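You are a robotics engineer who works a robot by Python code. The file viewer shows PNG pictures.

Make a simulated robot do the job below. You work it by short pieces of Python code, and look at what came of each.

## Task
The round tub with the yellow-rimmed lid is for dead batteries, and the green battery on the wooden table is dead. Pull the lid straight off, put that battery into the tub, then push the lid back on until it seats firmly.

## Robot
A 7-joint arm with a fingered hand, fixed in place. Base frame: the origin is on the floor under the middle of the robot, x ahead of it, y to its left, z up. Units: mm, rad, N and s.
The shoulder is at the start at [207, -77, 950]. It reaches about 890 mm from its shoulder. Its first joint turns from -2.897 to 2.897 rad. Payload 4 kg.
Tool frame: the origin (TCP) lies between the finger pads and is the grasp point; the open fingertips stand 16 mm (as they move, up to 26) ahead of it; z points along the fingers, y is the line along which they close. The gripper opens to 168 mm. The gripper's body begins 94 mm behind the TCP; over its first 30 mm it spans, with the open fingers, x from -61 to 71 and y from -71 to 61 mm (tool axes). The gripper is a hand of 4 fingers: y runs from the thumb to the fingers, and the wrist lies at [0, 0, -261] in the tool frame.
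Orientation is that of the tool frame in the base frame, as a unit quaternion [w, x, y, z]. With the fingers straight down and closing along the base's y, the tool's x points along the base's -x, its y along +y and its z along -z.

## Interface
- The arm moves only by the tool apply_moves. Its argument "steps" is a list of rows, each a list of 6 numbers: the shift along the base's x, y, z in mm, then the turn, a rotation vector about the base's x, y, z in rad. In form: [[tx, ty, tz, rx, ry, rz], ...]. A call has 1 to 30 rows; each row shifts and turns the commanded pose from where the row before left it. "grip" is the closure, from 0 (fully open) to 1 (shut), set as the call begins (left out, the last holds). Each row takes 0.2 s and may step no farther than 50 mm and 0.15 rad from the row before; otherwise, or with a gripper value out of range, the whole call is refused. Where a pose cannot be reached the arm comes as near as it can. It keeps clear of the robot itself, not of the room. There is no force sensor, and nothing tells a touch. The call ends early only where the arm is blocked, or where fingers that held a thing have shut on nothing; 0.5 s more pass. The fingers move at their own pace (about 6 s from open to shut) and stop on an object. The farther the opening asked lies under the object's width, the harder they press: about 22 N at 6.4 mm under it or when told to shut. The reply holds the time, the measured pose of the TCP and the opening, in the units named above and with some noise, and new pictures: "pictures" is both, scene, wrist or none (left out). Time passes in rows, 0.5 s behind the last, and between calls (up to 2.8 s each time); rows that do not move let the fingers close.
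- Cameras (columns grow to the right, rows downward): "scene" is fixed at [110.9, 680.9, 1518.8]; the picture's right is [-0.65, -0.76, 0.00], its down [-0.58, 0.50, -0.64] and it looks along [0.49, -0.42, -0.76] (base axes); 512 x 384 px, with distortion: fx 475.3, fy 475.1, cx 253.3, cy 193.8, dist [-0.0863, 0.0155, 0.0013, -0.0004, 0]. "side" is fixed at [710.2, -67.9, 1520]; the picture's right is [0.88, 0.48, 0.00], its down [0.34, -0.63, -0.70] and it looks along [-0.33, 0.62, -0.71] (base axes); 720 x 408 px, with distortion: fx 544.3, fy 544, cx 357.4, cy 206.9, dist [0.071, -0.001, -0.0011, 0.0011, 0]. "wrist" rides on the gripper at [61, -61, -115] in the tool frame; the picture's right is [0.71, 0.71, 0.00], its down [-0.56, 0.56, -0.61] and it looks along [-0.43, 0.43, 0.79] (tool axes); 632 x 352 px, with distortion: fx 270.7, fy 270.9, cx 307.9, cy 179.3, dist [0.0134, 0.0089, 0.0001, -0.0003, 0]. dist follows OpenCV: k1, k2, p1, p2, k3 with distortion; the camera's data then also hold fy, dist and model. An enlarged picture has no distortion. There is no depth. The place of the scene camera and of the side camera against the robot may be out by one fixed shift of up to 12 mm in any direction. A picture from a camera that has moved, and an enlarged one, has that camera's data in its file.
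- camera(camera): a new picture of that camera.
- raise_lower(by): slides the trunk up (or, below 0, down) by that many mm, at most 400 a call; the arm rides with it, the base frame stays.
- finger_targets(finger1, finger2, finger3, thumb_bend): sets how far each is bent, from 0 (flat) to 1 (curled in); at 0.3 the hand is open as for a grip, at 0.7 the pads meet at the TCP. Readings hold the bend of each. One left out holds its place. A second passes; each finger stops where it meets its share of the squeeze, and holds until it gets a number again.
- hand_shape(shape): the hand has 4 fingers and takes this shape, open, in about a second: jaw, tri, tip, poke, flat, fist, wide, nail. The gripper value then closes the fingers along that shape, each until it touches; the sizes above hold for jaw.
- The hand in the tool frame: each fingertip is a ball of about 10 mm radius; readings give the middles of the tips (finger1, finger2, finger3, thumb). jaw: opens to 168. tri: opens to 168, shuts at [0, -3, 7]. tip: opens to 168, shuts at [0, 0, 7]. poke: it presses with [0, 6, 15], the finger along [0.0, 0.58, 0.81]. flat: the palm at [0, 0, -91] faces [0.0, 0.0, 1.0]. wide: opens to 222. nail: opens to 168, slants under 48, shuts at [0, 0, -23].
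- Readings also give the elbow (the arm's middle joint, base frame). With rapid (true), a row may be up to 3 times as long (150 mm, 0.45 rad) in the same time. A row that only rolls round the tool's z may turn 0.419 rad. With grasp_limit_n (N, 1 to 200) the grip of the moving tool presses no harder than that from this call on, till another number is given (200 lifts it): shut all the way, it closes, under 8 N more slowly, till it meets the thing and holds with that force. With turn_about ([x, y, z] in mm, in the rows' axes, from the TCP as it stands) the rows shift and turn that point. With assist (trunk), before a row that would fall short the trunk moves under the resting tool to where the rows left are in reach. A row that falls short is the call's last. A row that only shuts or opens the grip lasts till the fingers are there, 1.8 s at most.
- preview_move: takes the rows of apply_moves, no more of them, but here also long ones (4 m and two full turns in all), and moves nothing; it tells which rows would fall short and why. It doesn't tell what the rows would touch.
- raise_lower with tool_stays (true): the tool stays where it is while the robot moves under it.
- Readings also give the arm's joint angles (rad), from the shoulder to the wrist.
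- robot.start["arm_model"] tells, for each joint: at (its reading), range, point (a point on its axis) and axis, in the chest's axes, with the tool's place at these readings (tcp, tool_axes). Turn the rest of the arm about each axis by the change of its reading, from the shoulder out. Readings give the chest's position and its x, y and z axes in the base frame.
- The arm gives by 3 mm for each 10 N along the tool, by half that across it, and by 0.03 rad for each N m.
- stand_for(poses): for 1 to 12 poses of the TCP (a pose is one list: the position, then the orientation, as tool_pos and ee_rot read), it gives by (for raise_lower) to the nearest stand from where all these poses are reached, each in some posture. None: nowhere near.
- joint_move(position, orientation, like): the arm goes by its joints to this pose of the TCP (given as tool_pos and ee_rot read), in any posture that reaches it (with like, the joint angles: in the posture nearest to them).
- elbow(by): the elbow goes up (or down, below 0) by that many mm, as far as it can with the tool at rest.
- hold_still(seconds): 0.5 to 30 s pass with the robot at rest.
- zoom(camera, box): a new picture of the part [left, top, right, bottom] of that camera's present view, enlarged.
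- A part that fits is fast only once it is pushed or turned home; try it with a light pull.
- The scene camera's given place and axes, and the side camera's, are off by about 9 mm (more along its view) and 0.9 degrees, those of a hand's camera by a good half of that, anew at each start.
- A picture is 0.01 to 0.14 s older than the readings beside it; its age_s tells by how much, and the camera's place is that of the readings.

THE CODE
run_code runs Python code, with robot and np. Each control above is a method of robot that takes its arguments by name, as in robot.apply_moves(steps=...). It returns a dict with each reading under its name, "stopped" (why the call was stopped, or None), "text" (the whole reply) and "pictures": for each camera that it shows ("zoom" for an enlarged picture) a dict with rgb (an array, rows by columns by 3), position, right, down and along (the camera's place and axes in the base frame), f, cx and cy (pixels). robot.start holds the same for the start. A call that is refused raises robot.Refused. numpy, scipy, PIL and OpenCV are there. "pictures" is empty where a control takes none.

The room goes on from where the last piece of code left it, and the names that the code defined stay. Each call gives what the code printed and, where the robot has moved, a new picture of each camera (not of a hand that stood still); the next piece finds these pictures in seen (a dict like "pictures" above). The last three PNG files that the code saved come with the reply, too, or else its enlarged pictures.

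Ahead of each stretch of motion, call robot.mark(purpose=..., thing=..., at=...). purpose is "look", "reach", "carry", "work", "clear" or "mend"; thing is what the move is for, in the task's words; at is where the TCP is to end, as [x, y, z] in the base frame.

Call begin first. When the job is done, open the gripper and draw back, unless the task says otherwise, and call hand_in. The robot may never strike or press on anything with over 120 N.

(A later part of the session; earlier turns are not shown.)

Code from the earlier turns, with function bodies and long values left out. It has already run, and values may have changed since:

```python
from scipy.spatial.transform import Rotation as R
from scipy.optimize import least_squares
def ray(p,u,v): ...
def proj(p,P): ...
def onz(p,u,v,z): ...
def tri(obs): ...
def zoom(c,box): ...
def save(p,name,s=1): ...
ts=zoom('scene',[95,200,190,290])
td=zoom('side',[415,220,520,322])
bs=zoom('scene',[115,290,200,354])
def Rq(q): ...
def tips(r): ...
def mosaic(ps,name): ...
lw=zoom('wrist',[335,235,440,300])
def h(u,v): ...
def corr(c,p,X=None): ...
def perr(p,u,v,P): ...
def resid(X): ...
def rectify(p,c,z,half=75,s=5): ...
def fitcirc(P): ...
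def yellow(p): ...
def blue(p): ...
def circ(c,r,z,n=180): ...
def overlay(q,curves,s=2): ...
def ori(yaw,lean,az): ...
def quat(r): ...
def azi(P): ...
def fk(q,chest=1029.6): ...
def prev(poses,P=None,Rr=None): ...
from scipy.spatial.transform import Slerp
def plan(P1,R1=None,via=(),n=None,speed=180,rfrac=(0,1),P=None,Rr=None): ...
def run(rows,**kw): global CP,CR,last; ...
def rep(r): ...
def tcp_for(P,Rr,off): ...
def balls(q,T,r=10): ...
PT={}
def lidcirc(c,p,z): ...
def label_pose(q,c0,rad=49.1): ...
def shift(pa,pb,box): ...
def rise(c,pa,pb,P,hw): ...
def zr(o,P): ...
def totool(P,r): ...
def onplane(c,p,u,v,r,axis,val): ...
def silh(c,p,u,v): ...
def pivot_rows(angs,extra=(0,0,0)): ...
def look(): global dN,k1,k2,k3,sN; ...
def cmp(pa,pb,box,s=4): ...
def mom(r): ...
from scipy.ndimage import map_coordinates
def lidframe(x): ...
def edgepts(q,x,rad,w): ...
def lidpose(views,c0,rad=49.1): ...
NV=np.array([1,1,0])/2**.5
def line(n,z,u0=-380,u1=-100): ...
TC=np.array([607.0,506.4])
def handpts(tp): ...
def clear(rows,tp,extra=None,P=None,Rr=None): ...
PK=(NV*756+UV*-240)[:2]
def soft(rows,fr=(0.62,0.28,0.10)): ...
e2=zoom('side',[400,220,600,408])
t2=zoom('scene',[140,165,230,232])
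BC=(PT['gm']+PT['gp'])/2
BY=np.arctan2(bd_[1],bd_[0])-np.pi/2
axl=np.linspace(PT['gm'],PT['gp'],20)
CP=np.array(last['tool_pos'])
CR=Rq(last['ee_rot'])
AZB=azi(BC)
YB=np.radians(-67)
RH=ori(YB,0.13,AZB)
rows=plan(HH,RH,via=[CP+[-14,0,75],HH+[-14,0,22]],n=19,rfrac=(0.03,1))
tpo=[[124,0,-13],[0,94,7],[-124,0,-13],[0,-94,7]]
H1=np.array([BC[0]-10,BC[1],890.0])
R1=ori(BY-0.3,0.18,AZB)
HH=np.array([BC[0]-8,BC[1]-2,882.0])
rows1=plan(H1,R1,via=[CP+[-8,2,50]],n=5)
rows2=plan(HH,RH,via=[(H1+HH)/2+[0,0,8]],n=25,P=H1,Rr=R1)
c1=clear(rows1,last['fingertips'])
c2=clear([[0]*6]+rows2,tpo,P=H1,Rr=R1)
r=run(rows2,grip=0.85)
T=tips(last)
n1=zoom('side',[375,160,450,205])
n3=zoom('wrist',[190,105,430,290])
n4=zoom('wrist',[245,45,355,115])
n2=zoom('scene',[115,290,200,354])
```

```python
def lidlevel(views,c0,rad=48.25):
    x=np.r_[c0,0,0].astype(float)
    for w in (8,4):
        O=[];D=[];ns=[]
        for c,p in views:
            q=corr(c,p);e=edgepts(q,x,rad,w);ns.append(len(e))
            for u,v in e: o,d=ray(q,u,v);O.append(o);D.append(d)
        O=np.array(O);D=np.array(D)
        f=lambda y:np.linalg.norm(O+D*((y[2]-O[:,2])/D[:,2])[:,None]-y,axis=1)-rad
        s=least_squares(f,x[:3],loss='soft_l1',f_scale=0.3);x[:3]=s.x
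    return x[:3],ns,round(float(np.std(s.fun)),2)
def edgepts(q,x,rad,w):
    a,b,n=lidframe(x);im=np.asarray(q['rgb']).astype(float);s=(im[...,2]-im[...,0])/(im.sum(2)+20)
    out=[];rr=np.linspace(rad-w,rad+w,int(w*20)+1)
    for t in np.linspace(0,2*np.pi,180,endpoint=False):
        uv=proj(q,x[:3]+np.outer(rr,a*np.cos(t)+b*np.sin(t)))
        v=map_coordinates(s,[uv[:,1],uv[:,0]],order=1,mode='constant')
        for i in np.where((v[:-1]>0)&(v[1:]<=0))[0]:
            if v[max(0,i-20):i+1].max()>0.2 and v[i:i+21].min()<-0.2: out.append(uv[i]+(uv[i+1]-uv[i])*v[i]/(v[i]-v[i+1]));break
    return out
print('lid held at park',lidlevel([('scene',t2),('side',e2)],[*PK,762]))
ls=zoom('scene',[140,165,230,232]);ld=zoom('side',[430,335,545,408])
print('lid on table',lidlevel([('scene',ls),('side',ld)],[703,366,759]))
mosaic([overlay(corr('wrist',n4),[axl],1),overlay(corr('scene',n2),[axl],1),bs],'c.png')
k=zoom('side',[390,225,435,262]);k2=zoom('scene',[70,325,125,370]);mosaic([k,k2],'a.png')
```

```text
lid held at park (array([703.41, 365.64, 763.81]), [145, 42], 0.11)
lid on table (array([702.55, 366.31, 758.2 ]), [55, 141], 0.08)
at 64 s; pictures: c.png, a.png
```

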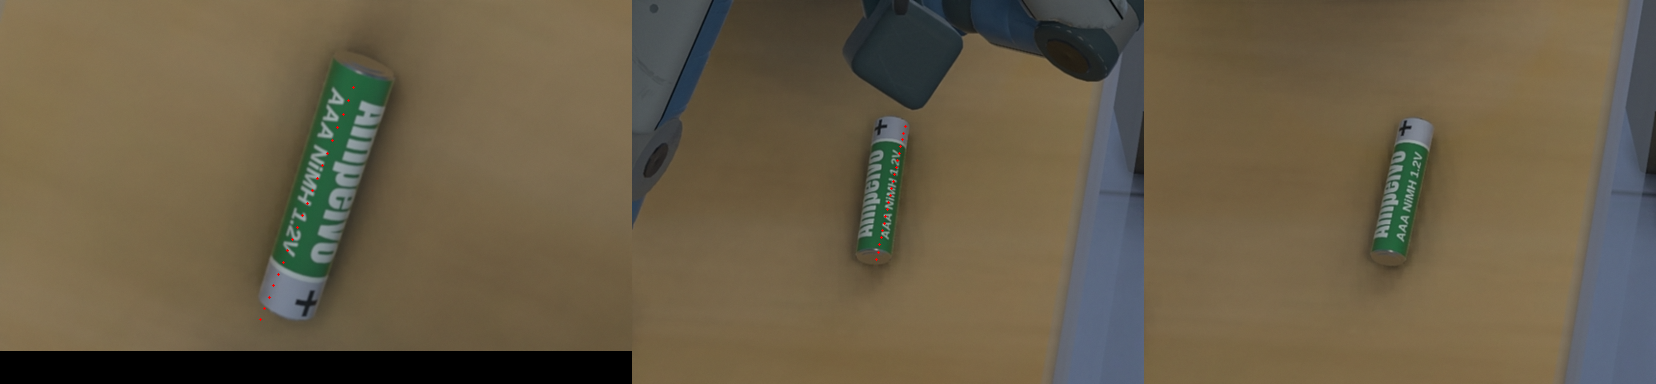

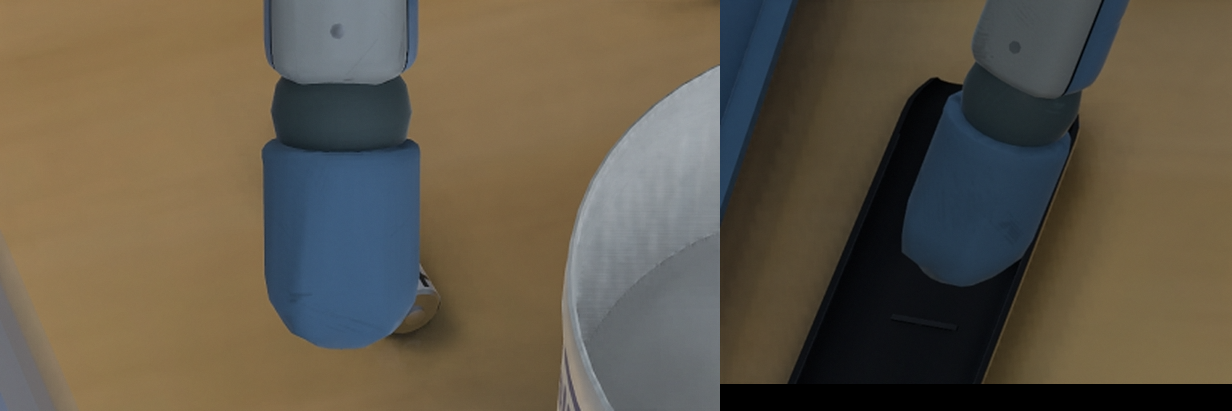

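```python
k1=zoom('side',[352,150,472,218]);k2=zoom('scene',[150,260,220,315]);save(k1,'a.png',2);save(k2,'b.png',2)
k3=robot.camera(camera='wrist')['pictures']['wrist']
save(n2,'c.png',2)
```

```text
at 64 s; pictures: a.png, b.png, c.png
```

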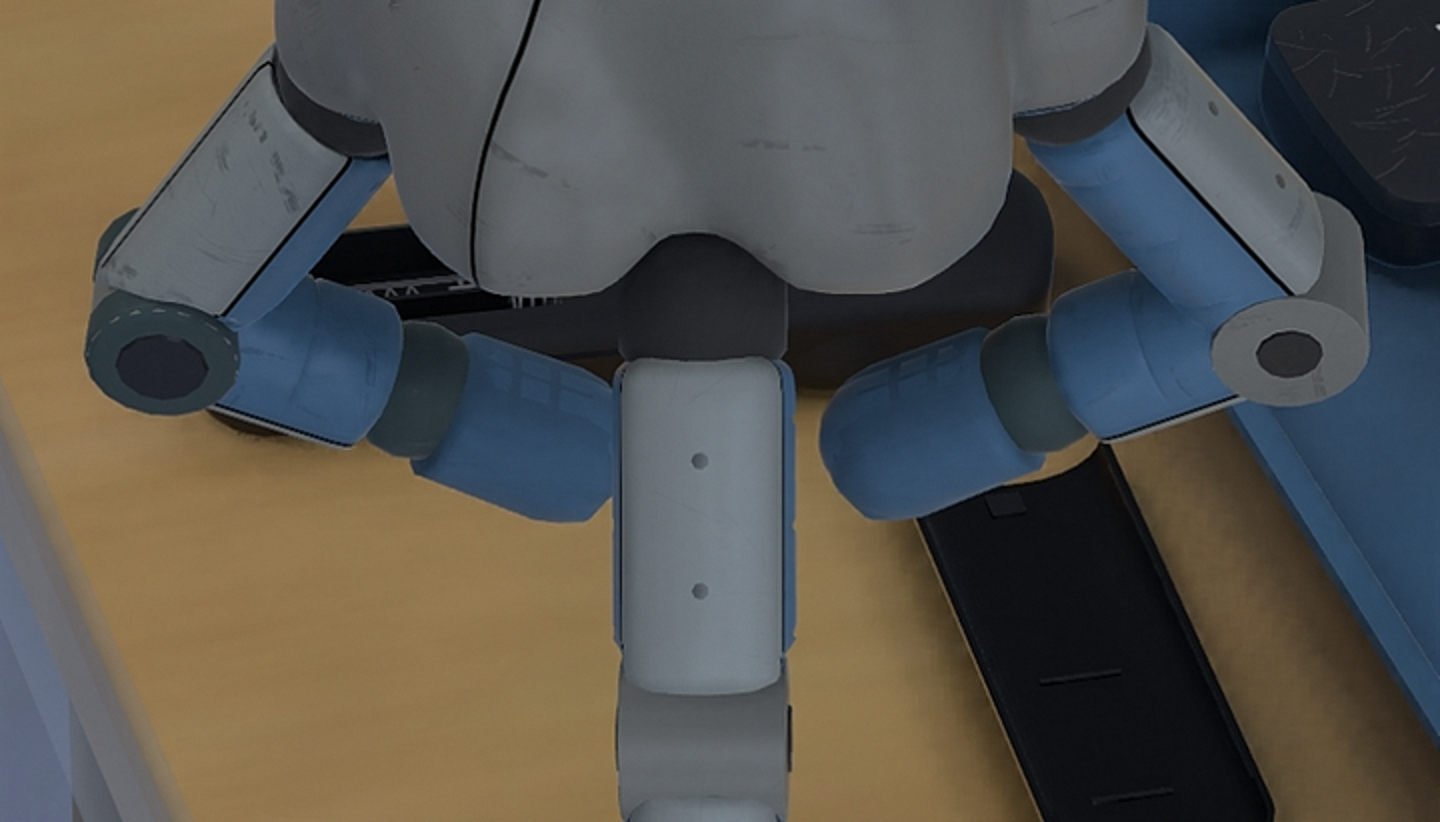

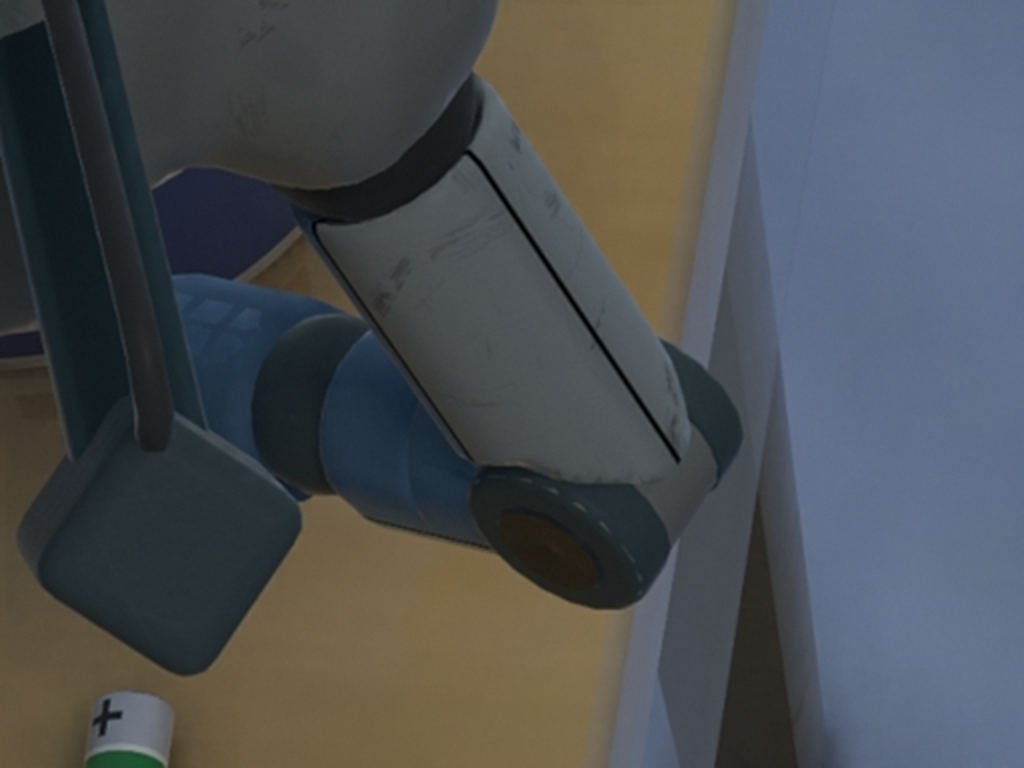

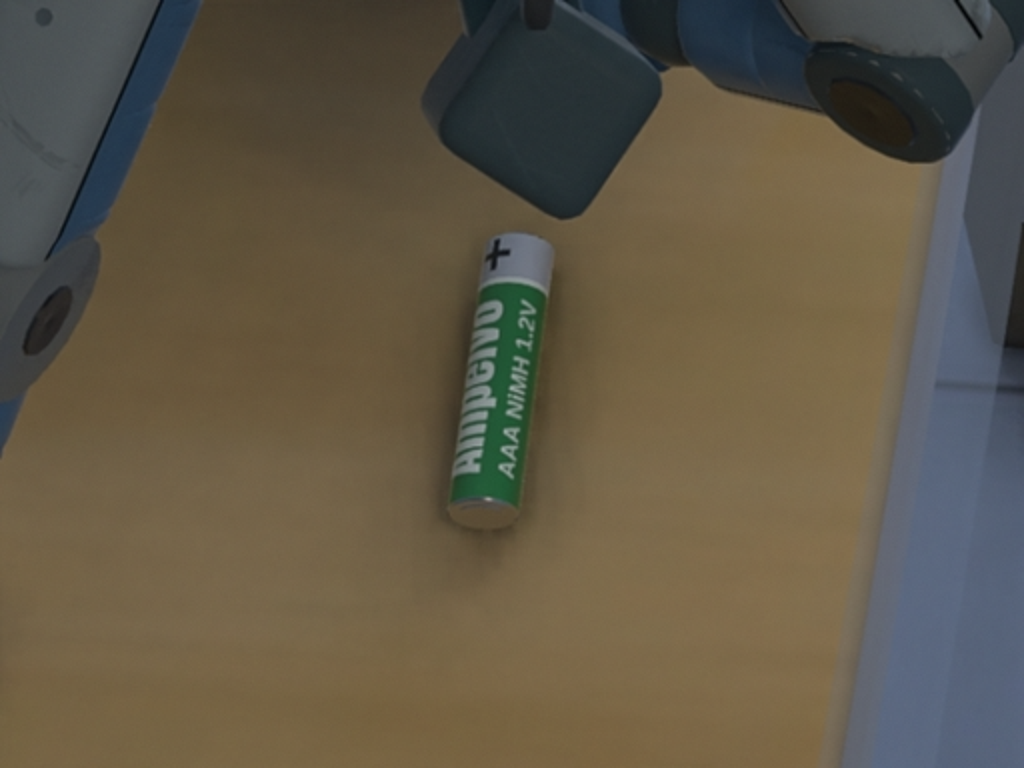

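```python
print(onplane('side',k1,*h(162,366),last,0,-13),onplane('side',k1,*h(1289,355),last,0,-12),onplane('scene',k2,*h(548,552),last,0,13),onplane('side',k1,*h(1367,350),last,0,-12))
q=corr('scene',n2);q0_=corr('scene',bs)
gm=PT['gm']+onz(q,*h(484,513),755.6)-onz(q0_,*h(488,516),755.6);gp=PT['gp']+onz(q,*h(519,250),755.6)-onz(q0_,*h(546,252),755.6)
qw=corr('wrist',n4);print(gm,gp,onz(qw,365,64,755.6),onz(qw,287,305,755.6))
BC=(gm+gp)/2;BY=np.arctan2(*(gm-gp)[[1,0]])-np.pi/2;print(BC,np.degrees(BY))
def knuckle_pts(rk,zk,sgn,hw=12.3,rad=11):
    t=np.linspace(0,2*np.pi,24);return np.array([[x,sgn*rk+rad*np.cos(a),zk+rad*np.sin(a)] for a in t for x in (-hw,0,hw)])
def tubd(W):
    rr=np.linalg.norm(W[:,:2]-TC,axis=1);zz=np.clip(W[:,2],750,858);return np.where(W[:,2]<=858,rr-(48+(zz-750)*0.059),np.hypot(rr-54,W[:,2]-zz)).min()
for th in (0.2,0.25,0.3,0.35,0.4):
    o=[]
    for dy in (0,4,6,8,10,12,14):
        yw=BY-np.radians(dy);Rr=ori(yw-np.pi,th,yw);P=tcp_for([BC[0],BC[1],762.3],Rr,[0,0,-23])
        o.append((round(tubd(P+Rr.apply(knuckle_pts(84,-57,1))),1),round(tubd(P+Rr.apply([[0,84,-57]]))-11,1)))
    print(th,[tuple(map(float,x)) for x in o])
```

```text
[-13.   -74.18 -50.03] [-12.    75.85 -48.88] [ 13.   -75.84 -52.38] [-12.    85.97 -49.67]
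[481.3  580.11 755.21] [513.16 552.77 756.06] [477.87 582.94 755.6 ] [510.04 555.33 755.6 ]
[497.23 566.44 755.64] 49.364271651904325
0.2 [(-16.5, -11.3), (-12.3, -6.8), (-9.9, -4.4), (-7.2, -1.9), (-4.5, 0.7), (-1.6, 3.4), (1.4, 6.1)]
0.25 [(-15.4, -10.2), (-11.1, -5.5), (-8.5, -3.1), (-5.9, -0.5), (-3.0, 2.2), (-0.1, 4.9), (2.9, 7.6)]
0.3 [(-14.4, -9.0), (-9.8, -4.3), (-7.2, -1.7), (-4.4, 0.9), (-1.6, 3.6), (1.3, 6.4), (4.3, 9.2)]
0.35 [(-13.3, -7.9), (-8.5, -3.0), (-5.8, -0.4), (-3.1, 2.3), (-0.2, 5.0), (2.7, 7.8), (5.7, 10.7)]
0.4 [(-12.2, -6.7), (-7.1, -1.7), (-4.5, 1.0), (-1.7, 3.7), (1.2, 6.5), (4.1, 9.3), (7.1, 12.2)]
at 64 s; pictures: none, as the robot has not moved
```

```python
YW=BY-np.radians(29);RN=ori(YW,0.2,YW)
GN=tcp_for([BC[0],BC[1],762.0],RN,[0,0,-23]);HN=GN+[0,0,16]
tpn=[[124.5,0,-12.8],[0,32.5,-23],[-124.7,0,-12.6],[0,-32.5,-23]]
def edge_clear(rows,tp,P=None,Rr=None):
    H=handpts(tp);P=CP.copy() if P is None else np.array(P,float);Rr=CR if Rr is None else Rr;out=[]
    sel=np.abs(H[:,0])>60
    for r in rows:
        P=P+np.array(r[:3]);Rr=R.from_rotvec(r[3:])*Rr;W=P+Rr.apply(H[sel,:3])
        out.append(round(float((np.hypot(np.maximum(678-W@NV,0),np.maximum(W[:,2]-753,0))-H[sel,3]).min())))
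    return out
# position and turn get their own timing: turn first, sink as the turn ends
def plan2(P1,R1,n,pf,rf,via=()):
    dense=np.array(plan(P1,CR,via=via,n=200));pts=np.r_[[CP],CP+np.cumsum(dense[:,:3],0)]
    x=np.linspace(0,1,n+1);a=np.clip((x-pf[0])/(pf[1]-pf[0]),0,1);b=np.clip((x-rf[0])/(rf[1]-rf[0]),0,1);b=0.6*b+0.4*(3*b**2-2*b**3)
    Pp=np.stack([np.interp(a*200,np.arange(201),pts[:,i]) for i in range(3)],1);rs=Slerp([0,1],R.concatenate([CR,R1]))(b)
    return [[float(v) for v in np.r_[Pp[i+1]-Pp[i],(rs[i+1]*rs[i].inv()).as_rotvec()]] for i in range(n)]
rows=plan2(HN,RN,21,(0.42,1),(0,0.62),via=[HN+[-22,4,70]])
print(np.abs(np.array(rows)).max(0),np.linalg.norm(np.array(rows)[:,3:],axis=1).max())
rr=rows+[[0,0,-16,0,0,0]]
print(clear(rr,tpn),edge_clear(rr,tpn));print(GN+RN.apply(tpn),GN+RN.apply([0,82,-56]))
print(robot.preview_move(steps=rr)['text'])
```

```text
[ 2.67  1.21 13.33  0.02  0.02  0.14] 0.14133452593857634
[31, 26, 25, 26, 33, 44, 52, 47, 44, 40, 38, 38, 40, 39, 36, 31, 30, 28, 26, 24, 20, 19] [126, 128, 131, 129, 126, 122, 119, 116, 113, 107, 99, 91, 81, 69, 58, 47, 38, 32, 25, 21, 17, 9]
[[384.74 524.68 727.27]
 [485.92 596.91 762.  ]
 [613.74 609.69 776.58]
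 [508.54 535.97 762.  ]] [462.55 641.03 794.34]
every row is in reach
fingertips at the last pose, as now bent (base frame): [[385.0, 525.0, 728.0], [490.0, 587.0, 763.0], [613.0, 610.0, 777.0], [505.0, 546.0, 763.0]]
at 64 s; pictures: scene, wrist, side
```

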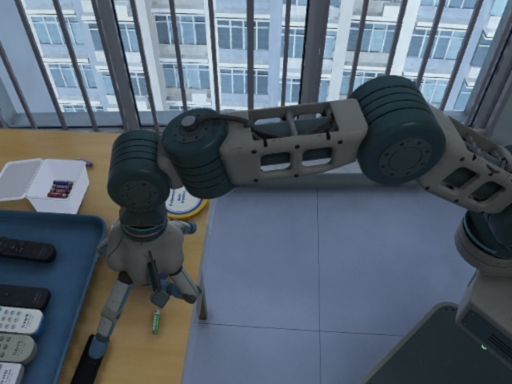

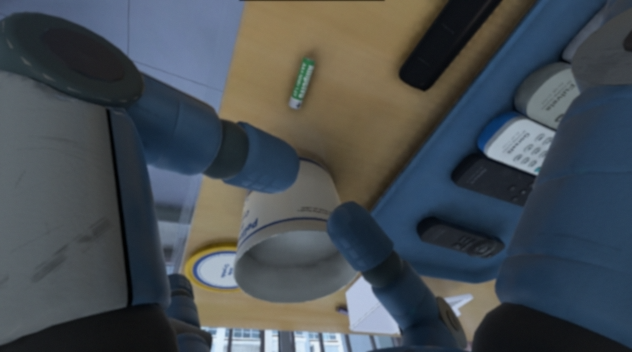

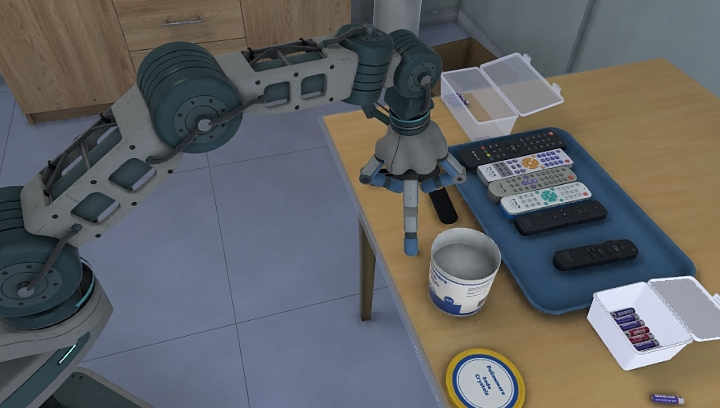

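```python
for z in (760,765,770,775):
    print(z,[round(onz(corr('scene',ts),*h(u,v),z)@NV,1) for u,v in ((190,310),(100,548),(20,750))],[round(onz(corr('side',td),*h(u,v),z)@NV,1) for u,v in ((800,8),(1020,352),(1210,655))],[round(onz(corr('wrist',lw),*h(u,v),z)@NV,1) for u,v in ((300,360),(1230,368))])
```

```text
760 [np.float64(891.1), np.float64(893.2), np.float64(895.6)] [np.float64(892.3), np.float64(892.8), np.float64(892.4)] [np.float64(900.9), np.float64(901.5)]
765 [np.float64(888.9), np.float64(891.0), np.float64(893.4)] [np.float64(889.4), np.float64(889.9), np.float64(889.5)] [np.float64(893.5), np.float64(894.0)]
770 [np.float64(886.7), np.float64(888.8), np.float64(891.2)] [np.float64(886.5), np.float64(887.0), np.float64(886.6)] [np.float64(886.0), np.float64(886.5)]
775 [np.float64(884.5), np.float64(886.6), np.float64(889.0)] [np.float64(883.6), np.float64(884.1), np.float64(883.7)] [np.float64(878.5), np.float64(879.0)]
at 64 s; pictures: none, as the robot has not moved
```

```python
robot.mark(purpose='reach',thing='green battery',at=[float(v) for v in GN.round(1)])
r=run(rows,grip=0.728,grasp_limit_n=5)
b1=zoom('wrist',[170,50,450,290]);b2=zoom('side',[360,195,480,280]);T=tips(last);Td=T[[1,3]].copy();Td[:,2]=762
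axl=np.linspace(gm,gp,20)
for c,p,n in (('wrist',b1,'a'),('side',b2,'b')):
    q=corr(c,p);save(overlay(q,[balls(q,T),balls(q,Td),axl]),n+'.png')
```

```text
t 68.3 stopped None pos [501.7, 570.0, 756.0] err [0.19 1.97 0.54] rerr [ 0.75  0.8  -1.91] gap 44.7 bend [0.05, 0.65, 0.05, 0.45]
 tips tool [[124.5, 0.0, -12.8], [-0.5, 31.2, -22.6], [-124.7, -0.4, -12.6], [0.3, -31.4, -21.8]] 
 tips base [[384.8, 526.9, 743.9], [487.2, 597.9, 778.3], [614.2, 611.0, 793.1], [508.2, 538.9, 777.3]] 
 q [-0.731, -0.319, 1.094, 0.983, 0.204, 0.901, -1.045] chest [0.4, 0.2, 1028.3]
at 68 s; pictures: scene, wrist, side, a.png, b.png
```

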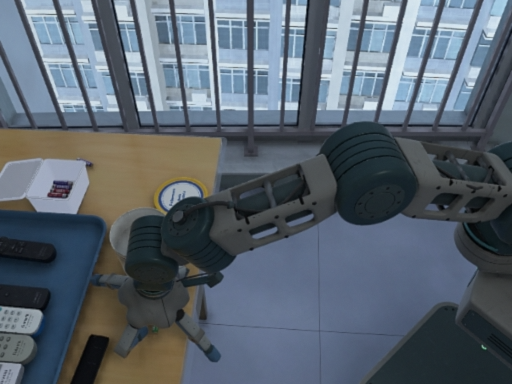

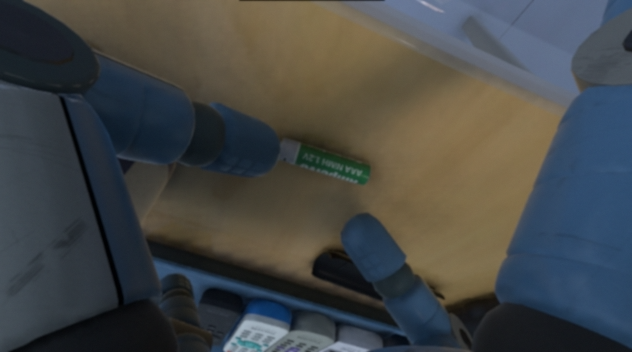

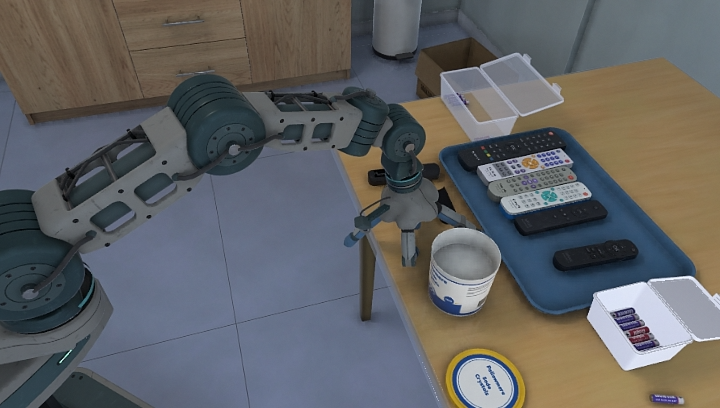

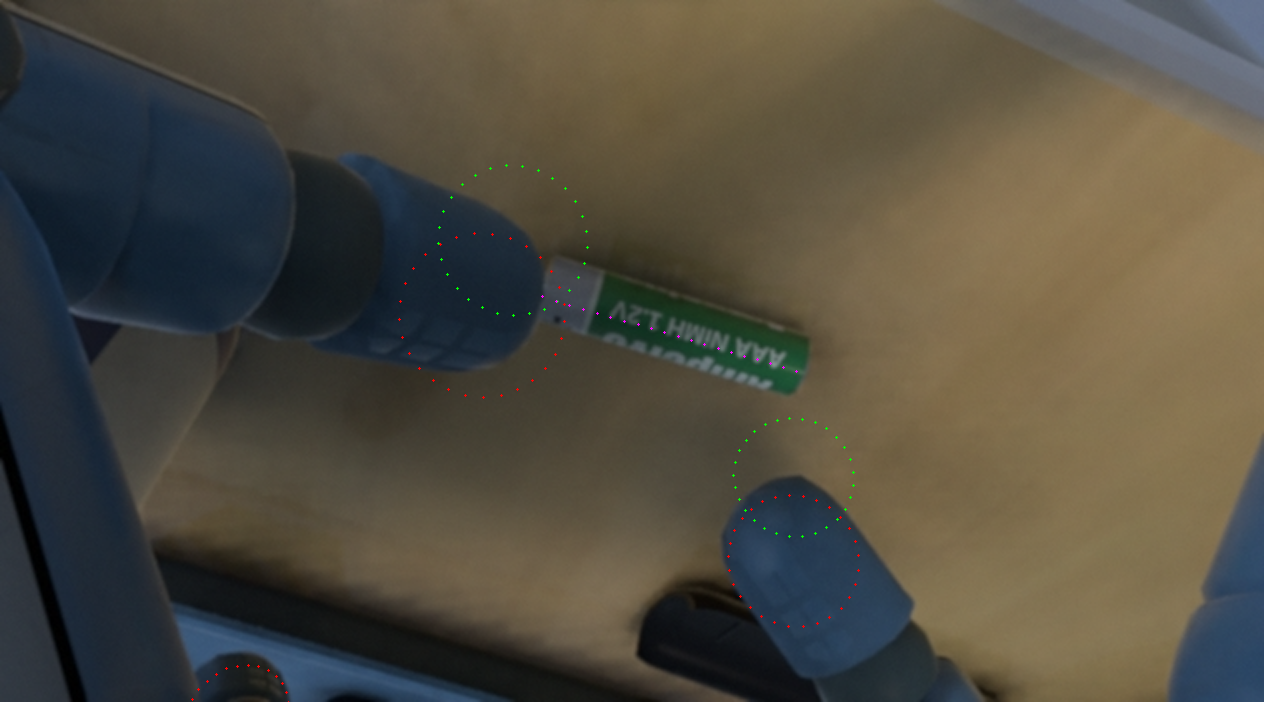

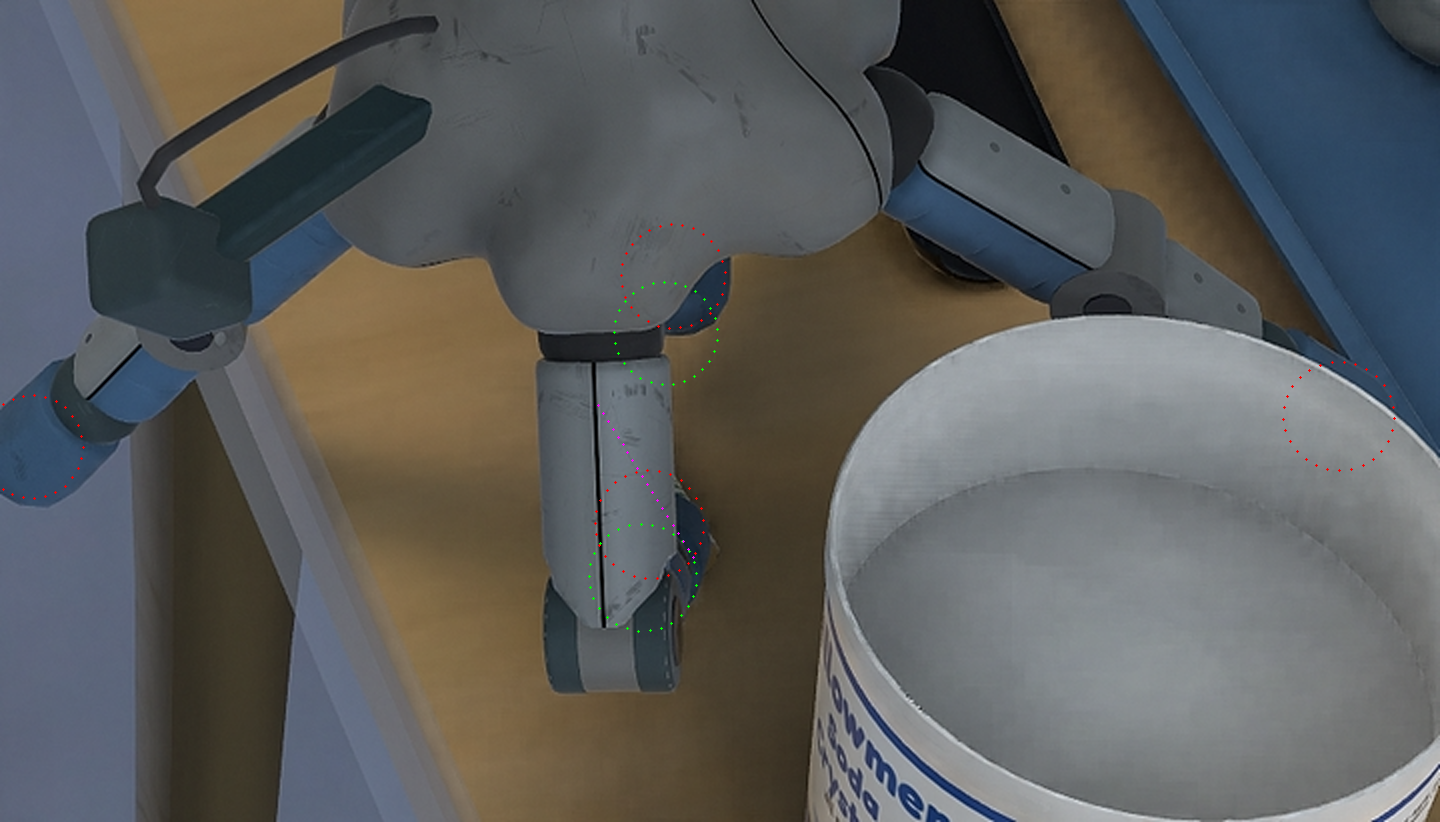

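```python
r=run([[-0.4,-1.0,-6,0,0,0],[-0.3,-0.8,-6,0,0,0],[0,0,-2.8,0,0,0],[0,0,-0.8,0,0,0]])
r=run([[0]*6],grip=1.0,grasp_limit_n=5)
b3=zoom('wrist',[170,50,450,290]);save(b3,'a.png',2)
```

```text
t 69.4 stopped None pos [499.2, 567.2, 740.6] err [-1.61  0.97  0.74] rerr [ 2.39  2.91 -1.33] gap 44.7 bend [0.05, 0.65, 0.05, 0.45]
 tips tool [[124.5, 0.0, -12.8], [-0.5, 31.2, -22.6], [-124.7, -0.4, -12.6], [0.3, -31.4, -21.8]] 
 tips base [[382.3, 524.0, 728.6], [484.7, 595.0, 763.0], [611.7, 608.2, 777.5], [505.8, 536.1, 761.8]] 
 q [-0.723, -0.326, 1.11, 1.005, 0.194, 0.86, -1.033] chest [0.2, 0.0, 1028.3]
t 71.7 stopped None pos [499.3, 567.2, 741.0] err [-1.51  0.97  1.14] rerr [ 2.39  2.91 -1.33] gap 3.3 bend [0.12, 0.77, 0.13, 0.58]
 tips tool [[115.8, 0.0, -5.3], [0.1, 11.9, -23.9], [-115.4, -0.5, -6.1], [0.7, -9.5, -23.7]] 
 tips base [[391.8, 527.5, 723.4], [490.7, 576.6, 764.5], [604.5, 605.5, 769.7], [497.6, 556.4, 764.1]] 
 q [-0.724, -0.326, 1.11, 1.005, 0.195, 0.862, -1.033] chest [0.1, -0.1, 1028.3]
at 72 s; pictures: scene, wrist, side, a.png
```

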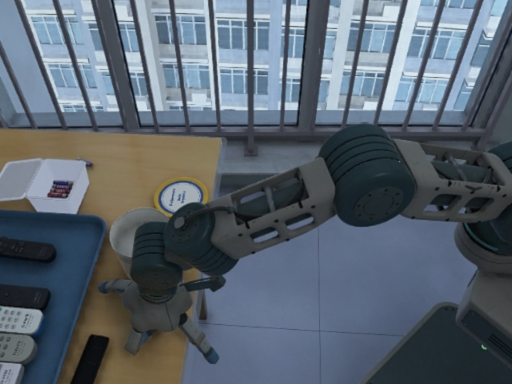

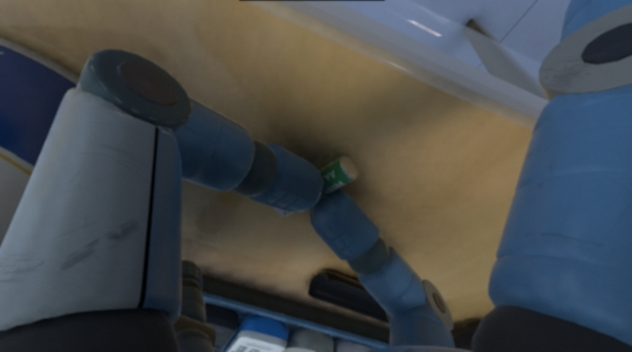

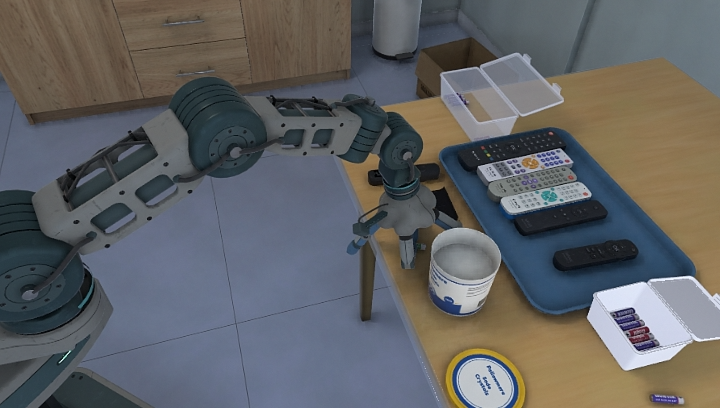

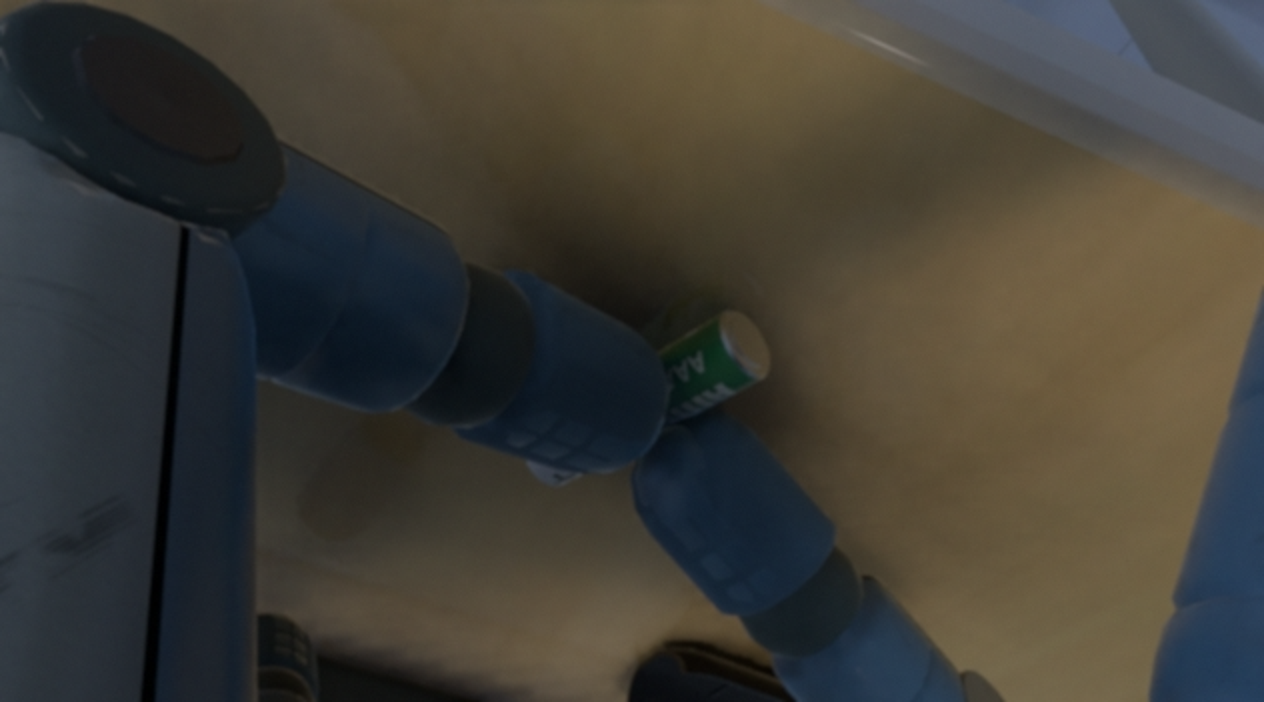

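```python
b4=zoom('wrist',[265,145,375,225]);q=corr('wrist',b4)
T=tips(last)
for z in (755.4,757,759): print(z,onz(corr('wrist',b3),*h(745,345),z),totool(onz(corr('wrist',b3),*h(745,345),z),last),onz(corr('wrist',b3),*h(545,460),z))
im=np.clip(np.asarray(b4['rgb']).astype(float)*2.2,0,255);save(im,'a.png',2)
k1=zoom('side',[370,215,460,275]);k2=zoom('scene',[115,290,200,354]);mosaic([k1,k2],'b.png')
print(b4['f'],b4['cx'],b4['cy'])
```

```text
755.4 [480.28 557.73 755.4 ] [ 17.88  -2.24 -18.28] [519.96 572.74 755.4 ]
757 [479.72 556.32 757.  ] [ 18.56  -3.37 -20.06] [518.58 571.02 757.  ]
759 [479.02 554.55 759.  ] [ 19.4   -4.77 -22.27] [516.87 568.87 759.  ]
1190.3 262.7 150.4
at 72 s; pictures: a.png, b.png
```

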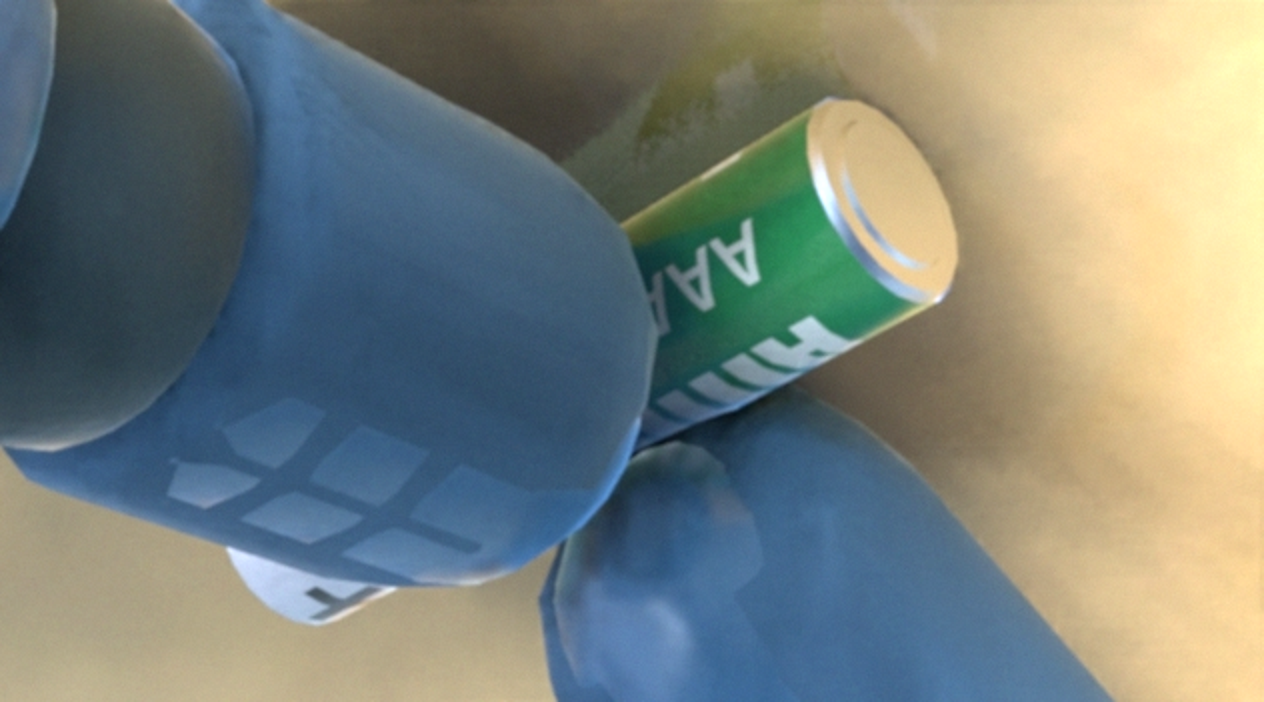

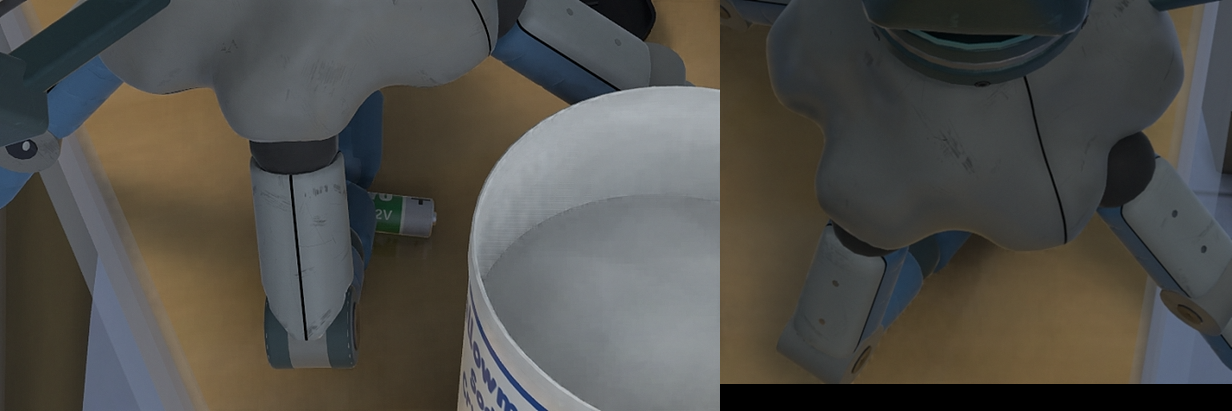

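```python
robot.mark(purpose='reach',thing='green battery',at=[float(v) for v in (CP+[3,1,-3]).round(1)])
hb=zoom('side',[360,195,480,280])
r=run([[0]*6,[0]*6,[1.5,0.2,0,0,0,0],[1.5,0.2,-1,0,0,0],[0,0,-1.2,0,0,0],[0,0,-0.8,0,0,0]],grip=0.895)
ha=zoom('side',[360,195,480,280]);hs2=zoom('scene',[115,290,200,354])
def hand_shift(pairs):
    A=[];b=[]
    for c,pa,pb,P,hw in pairs:
        q=corr(c,pa);u=proj(q,P)[0];dx,dy,m=shift(pa,pb,[u[0]-hw,u[1]-hw,u[0]+hw,u[1]+hw]);J=np.stack([proj(q,P+e)[0]-u for e in np.eye(3)],1);A.append(J);b+=[dx,dy];print(c,dx,dy,m)
    return np.linalg.lstsq(np.concatenate(A),np.array(b),rcond=None)[0]
Pa=onz(corr('side',hb),300,197,825);Pb=onz(corr('scene',k2),268,82,880)
print(hand_shift([('side',hb,ha,Pa,25),('scene',k2,hs2,Pb,22)]))
b5=zoom('wrist',[265,145,375,225]);save(np.clip(np.asarray(b5['rgb']).astype(float)*2.2,0,255),'a.png',2)
```

```text
t 73.8 stopped None pos [503.7, 567.0, 738.5] err [-0.11  0.37  1.64] rerr [ 2.39  2.91 -1.33] gap 17.0 bend [0.05, 0.74, 0.05, 0.52]
 tips tool [[124.3, 0.1, -12.8], [-0.7, 17.6, -24.0], [-124.3, -0.1, -11.7], [-0.2, -18.2, -22.9]] 
 tips base [[387.0, 524.0, 726.6], [493.8, 582.0, 762.2], [615.9, 608.3, 774.4], [506.0, 548.4, 760.9]] 
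 q [-0.73, -0.316, 1.129, 0.979, 0.195, 0.867, -1.04] chest [0.2, 0.0, 1028.3]
side 9.0 6.5 0.89
scene -9.25 0.0 0.99
[ 3.19  1.25 -2.97]
at 74 s; pictures: scene, wrist, side, a.png
```

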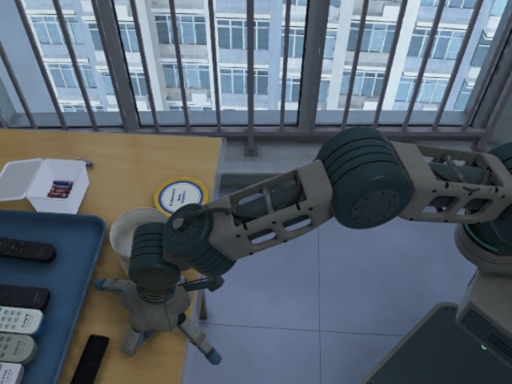

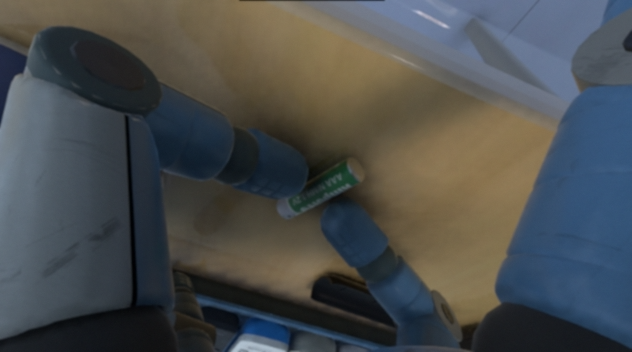

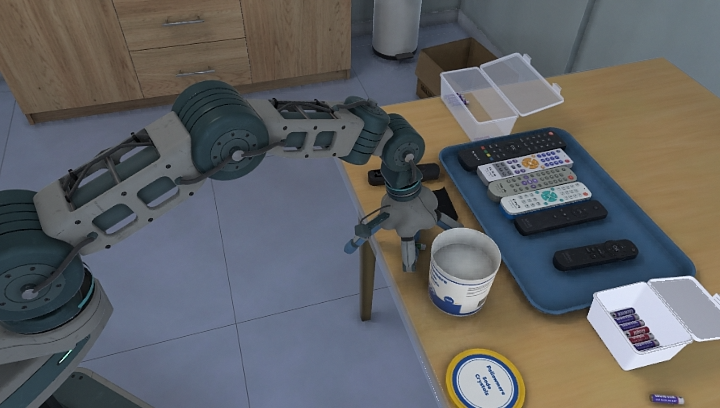

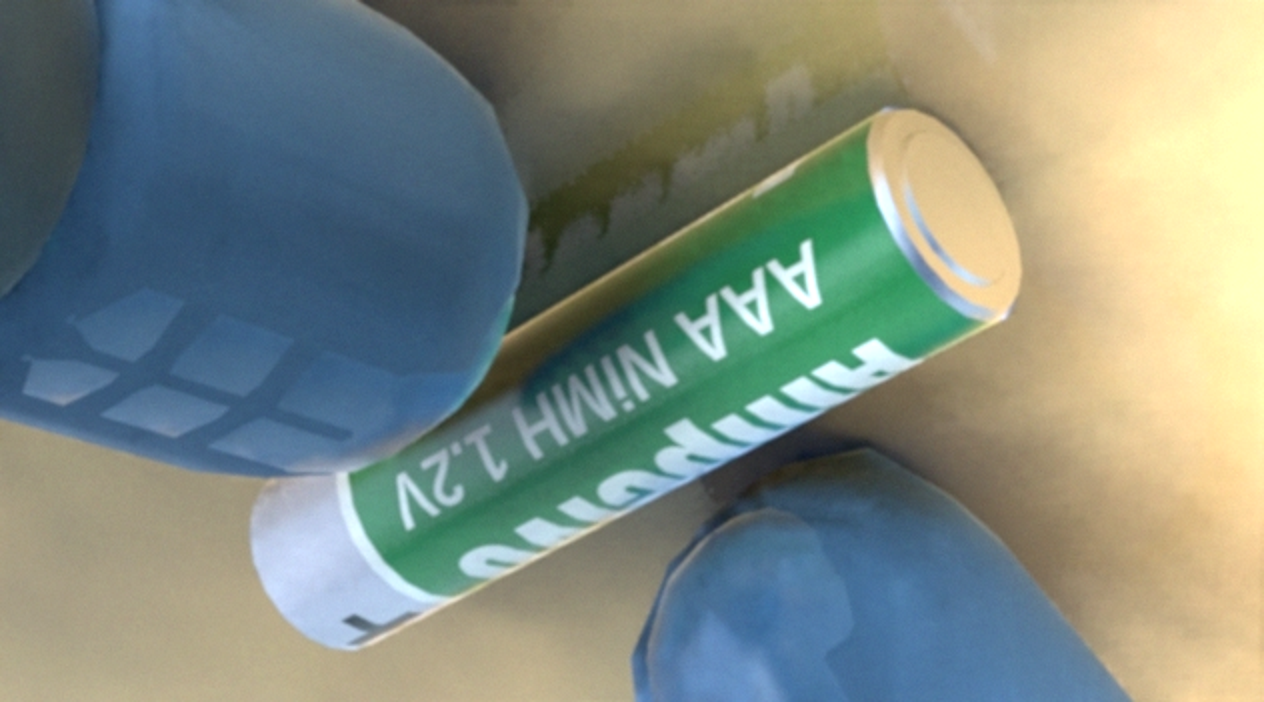

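```python
r=run([[0,0,-0.5,0,0,0],[0]*6,[0]*6,[0]*6,[0]*6],grip=0.985,grasp_limit_n=3.5)
b6=zoom('wrist',[265,145,375,225])
def bright(p,k=2.2): return np.clip(np.asarray(p['rgb']).astype(float)*k,0,255).astype(np.uint8)
if r['finger_gap']>5 and not r['stopped']:
    robot.mark(purpose='carry',thing='green battery',at=[607.0,506.0,830.0])
    r=run([[0,0,6,0,0,0],[-1.5,-1.5,6,0,0,0]])
b7=zoom('wrist',[265,145,375,225]);mosaic([bright(b6),bright(b7)],'a.png')
```

```text
t 75.6 stopped None pos [503.7, 566.6, 738.3] err [-0.11 -0.03  1.94] rerr [ 2.39  2.91 -1.33] gap 3.9 bend [0.17, 0.76, 0.16, 0.57]
 tips tool [[110.1, -0.6, -1.5], [-0.1, 12.6, -23.9], [-111.1, -0.5, -1.3], [0.5, -10.7, -22.6]] 
 tips base [[402.4, 528.6, 718.1], [495.0, 576.7, 761.8], [605.8, 603.7, 761.4], [502.8, 554.8, 760.3]] 
 q [-0.728, -0.316, 1.129, 0.981, 0.194, 0.866, -1.04] chest [0.2, 0.0, 1028.3]
at 76 s; pictures: scene, wrist, side, a.png
```

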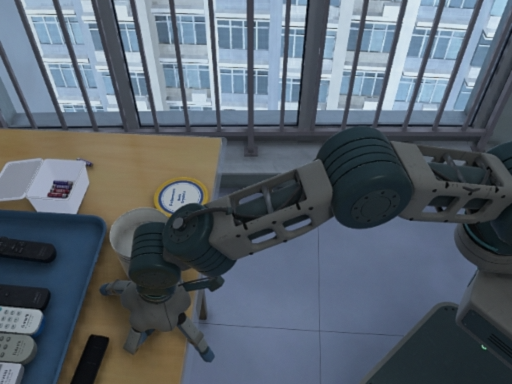

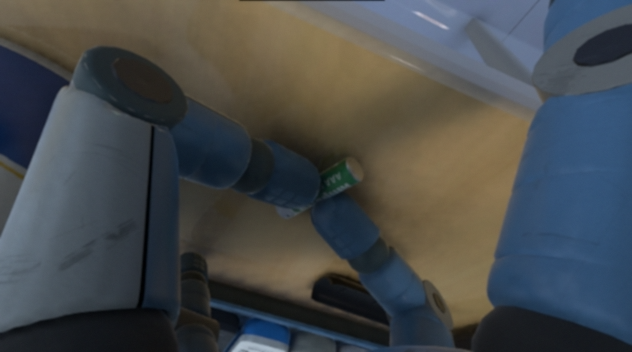

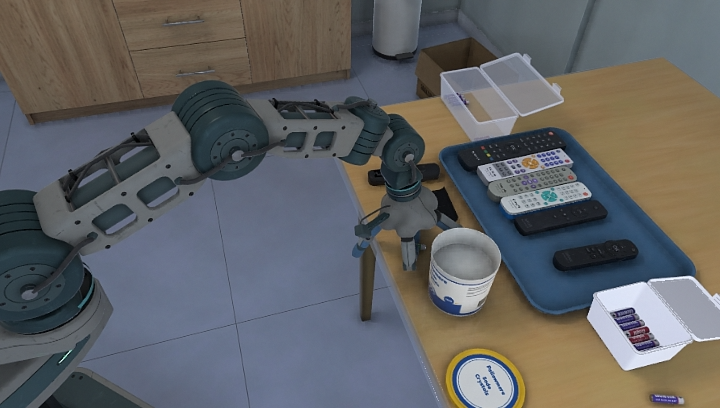

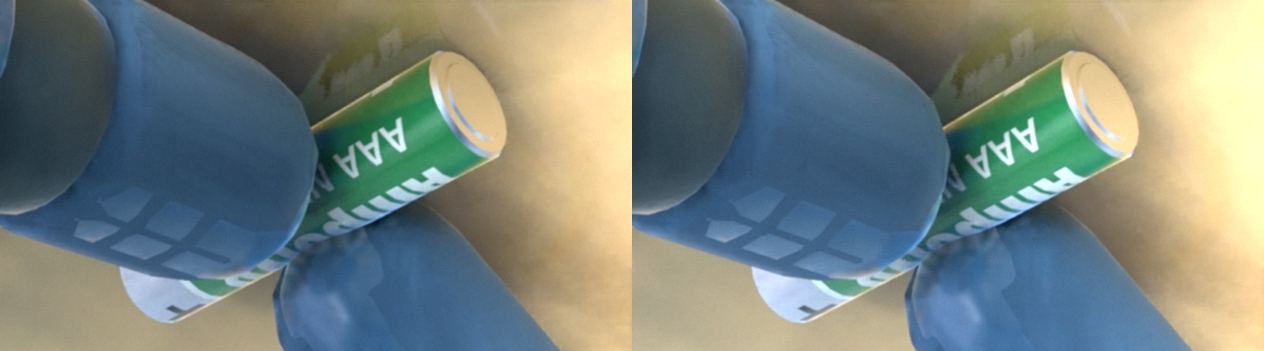

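```python
robot.mark(purpose='carry',thing='green battery',at=[607.0,506.0,830.0])
r=run([[0,0,7,0,0,0],[-1.5,-1.5,6,0,0,0]])
b7=zoom('wrist',[265,145,375,225]);k1=zoom('side',[370,215,460,275]);mosaic([bright(b6),bright(b7),k1],'a.png')
print(shift(b6,b7,[360,60,510,170]))
```

```text
t 76.4 stopped None pos [501.7, 565.3, 750.6] err [-0.61  0.17  1.24] rerr [ 2.74  0.95 -1.36] gap 3.9 bend [0.17, 0.76, 0.17, 0.57]
 tips tool [[110.1, -0.6, -1.5], [-0.1, 12.6, -23.9], [-109.6, 0.3, -2.2], [0.5, -10.7, -22.6]] 
 tips base [[400.4, 527.3, 730.2], [493.0, 575.4, 774.1], [602.0, 602.6, 774.5], [500.8, 553.5, 772.6]] 
 q [-0.719, -0.326, 1.091, 1.009, 0.197, 0.876, -1.042] chest [0.2, 0.0, 1028.3]
(0.5, -1.75, 0.96)
at 76 s; pictures: scene, wrist, side, a.png
```

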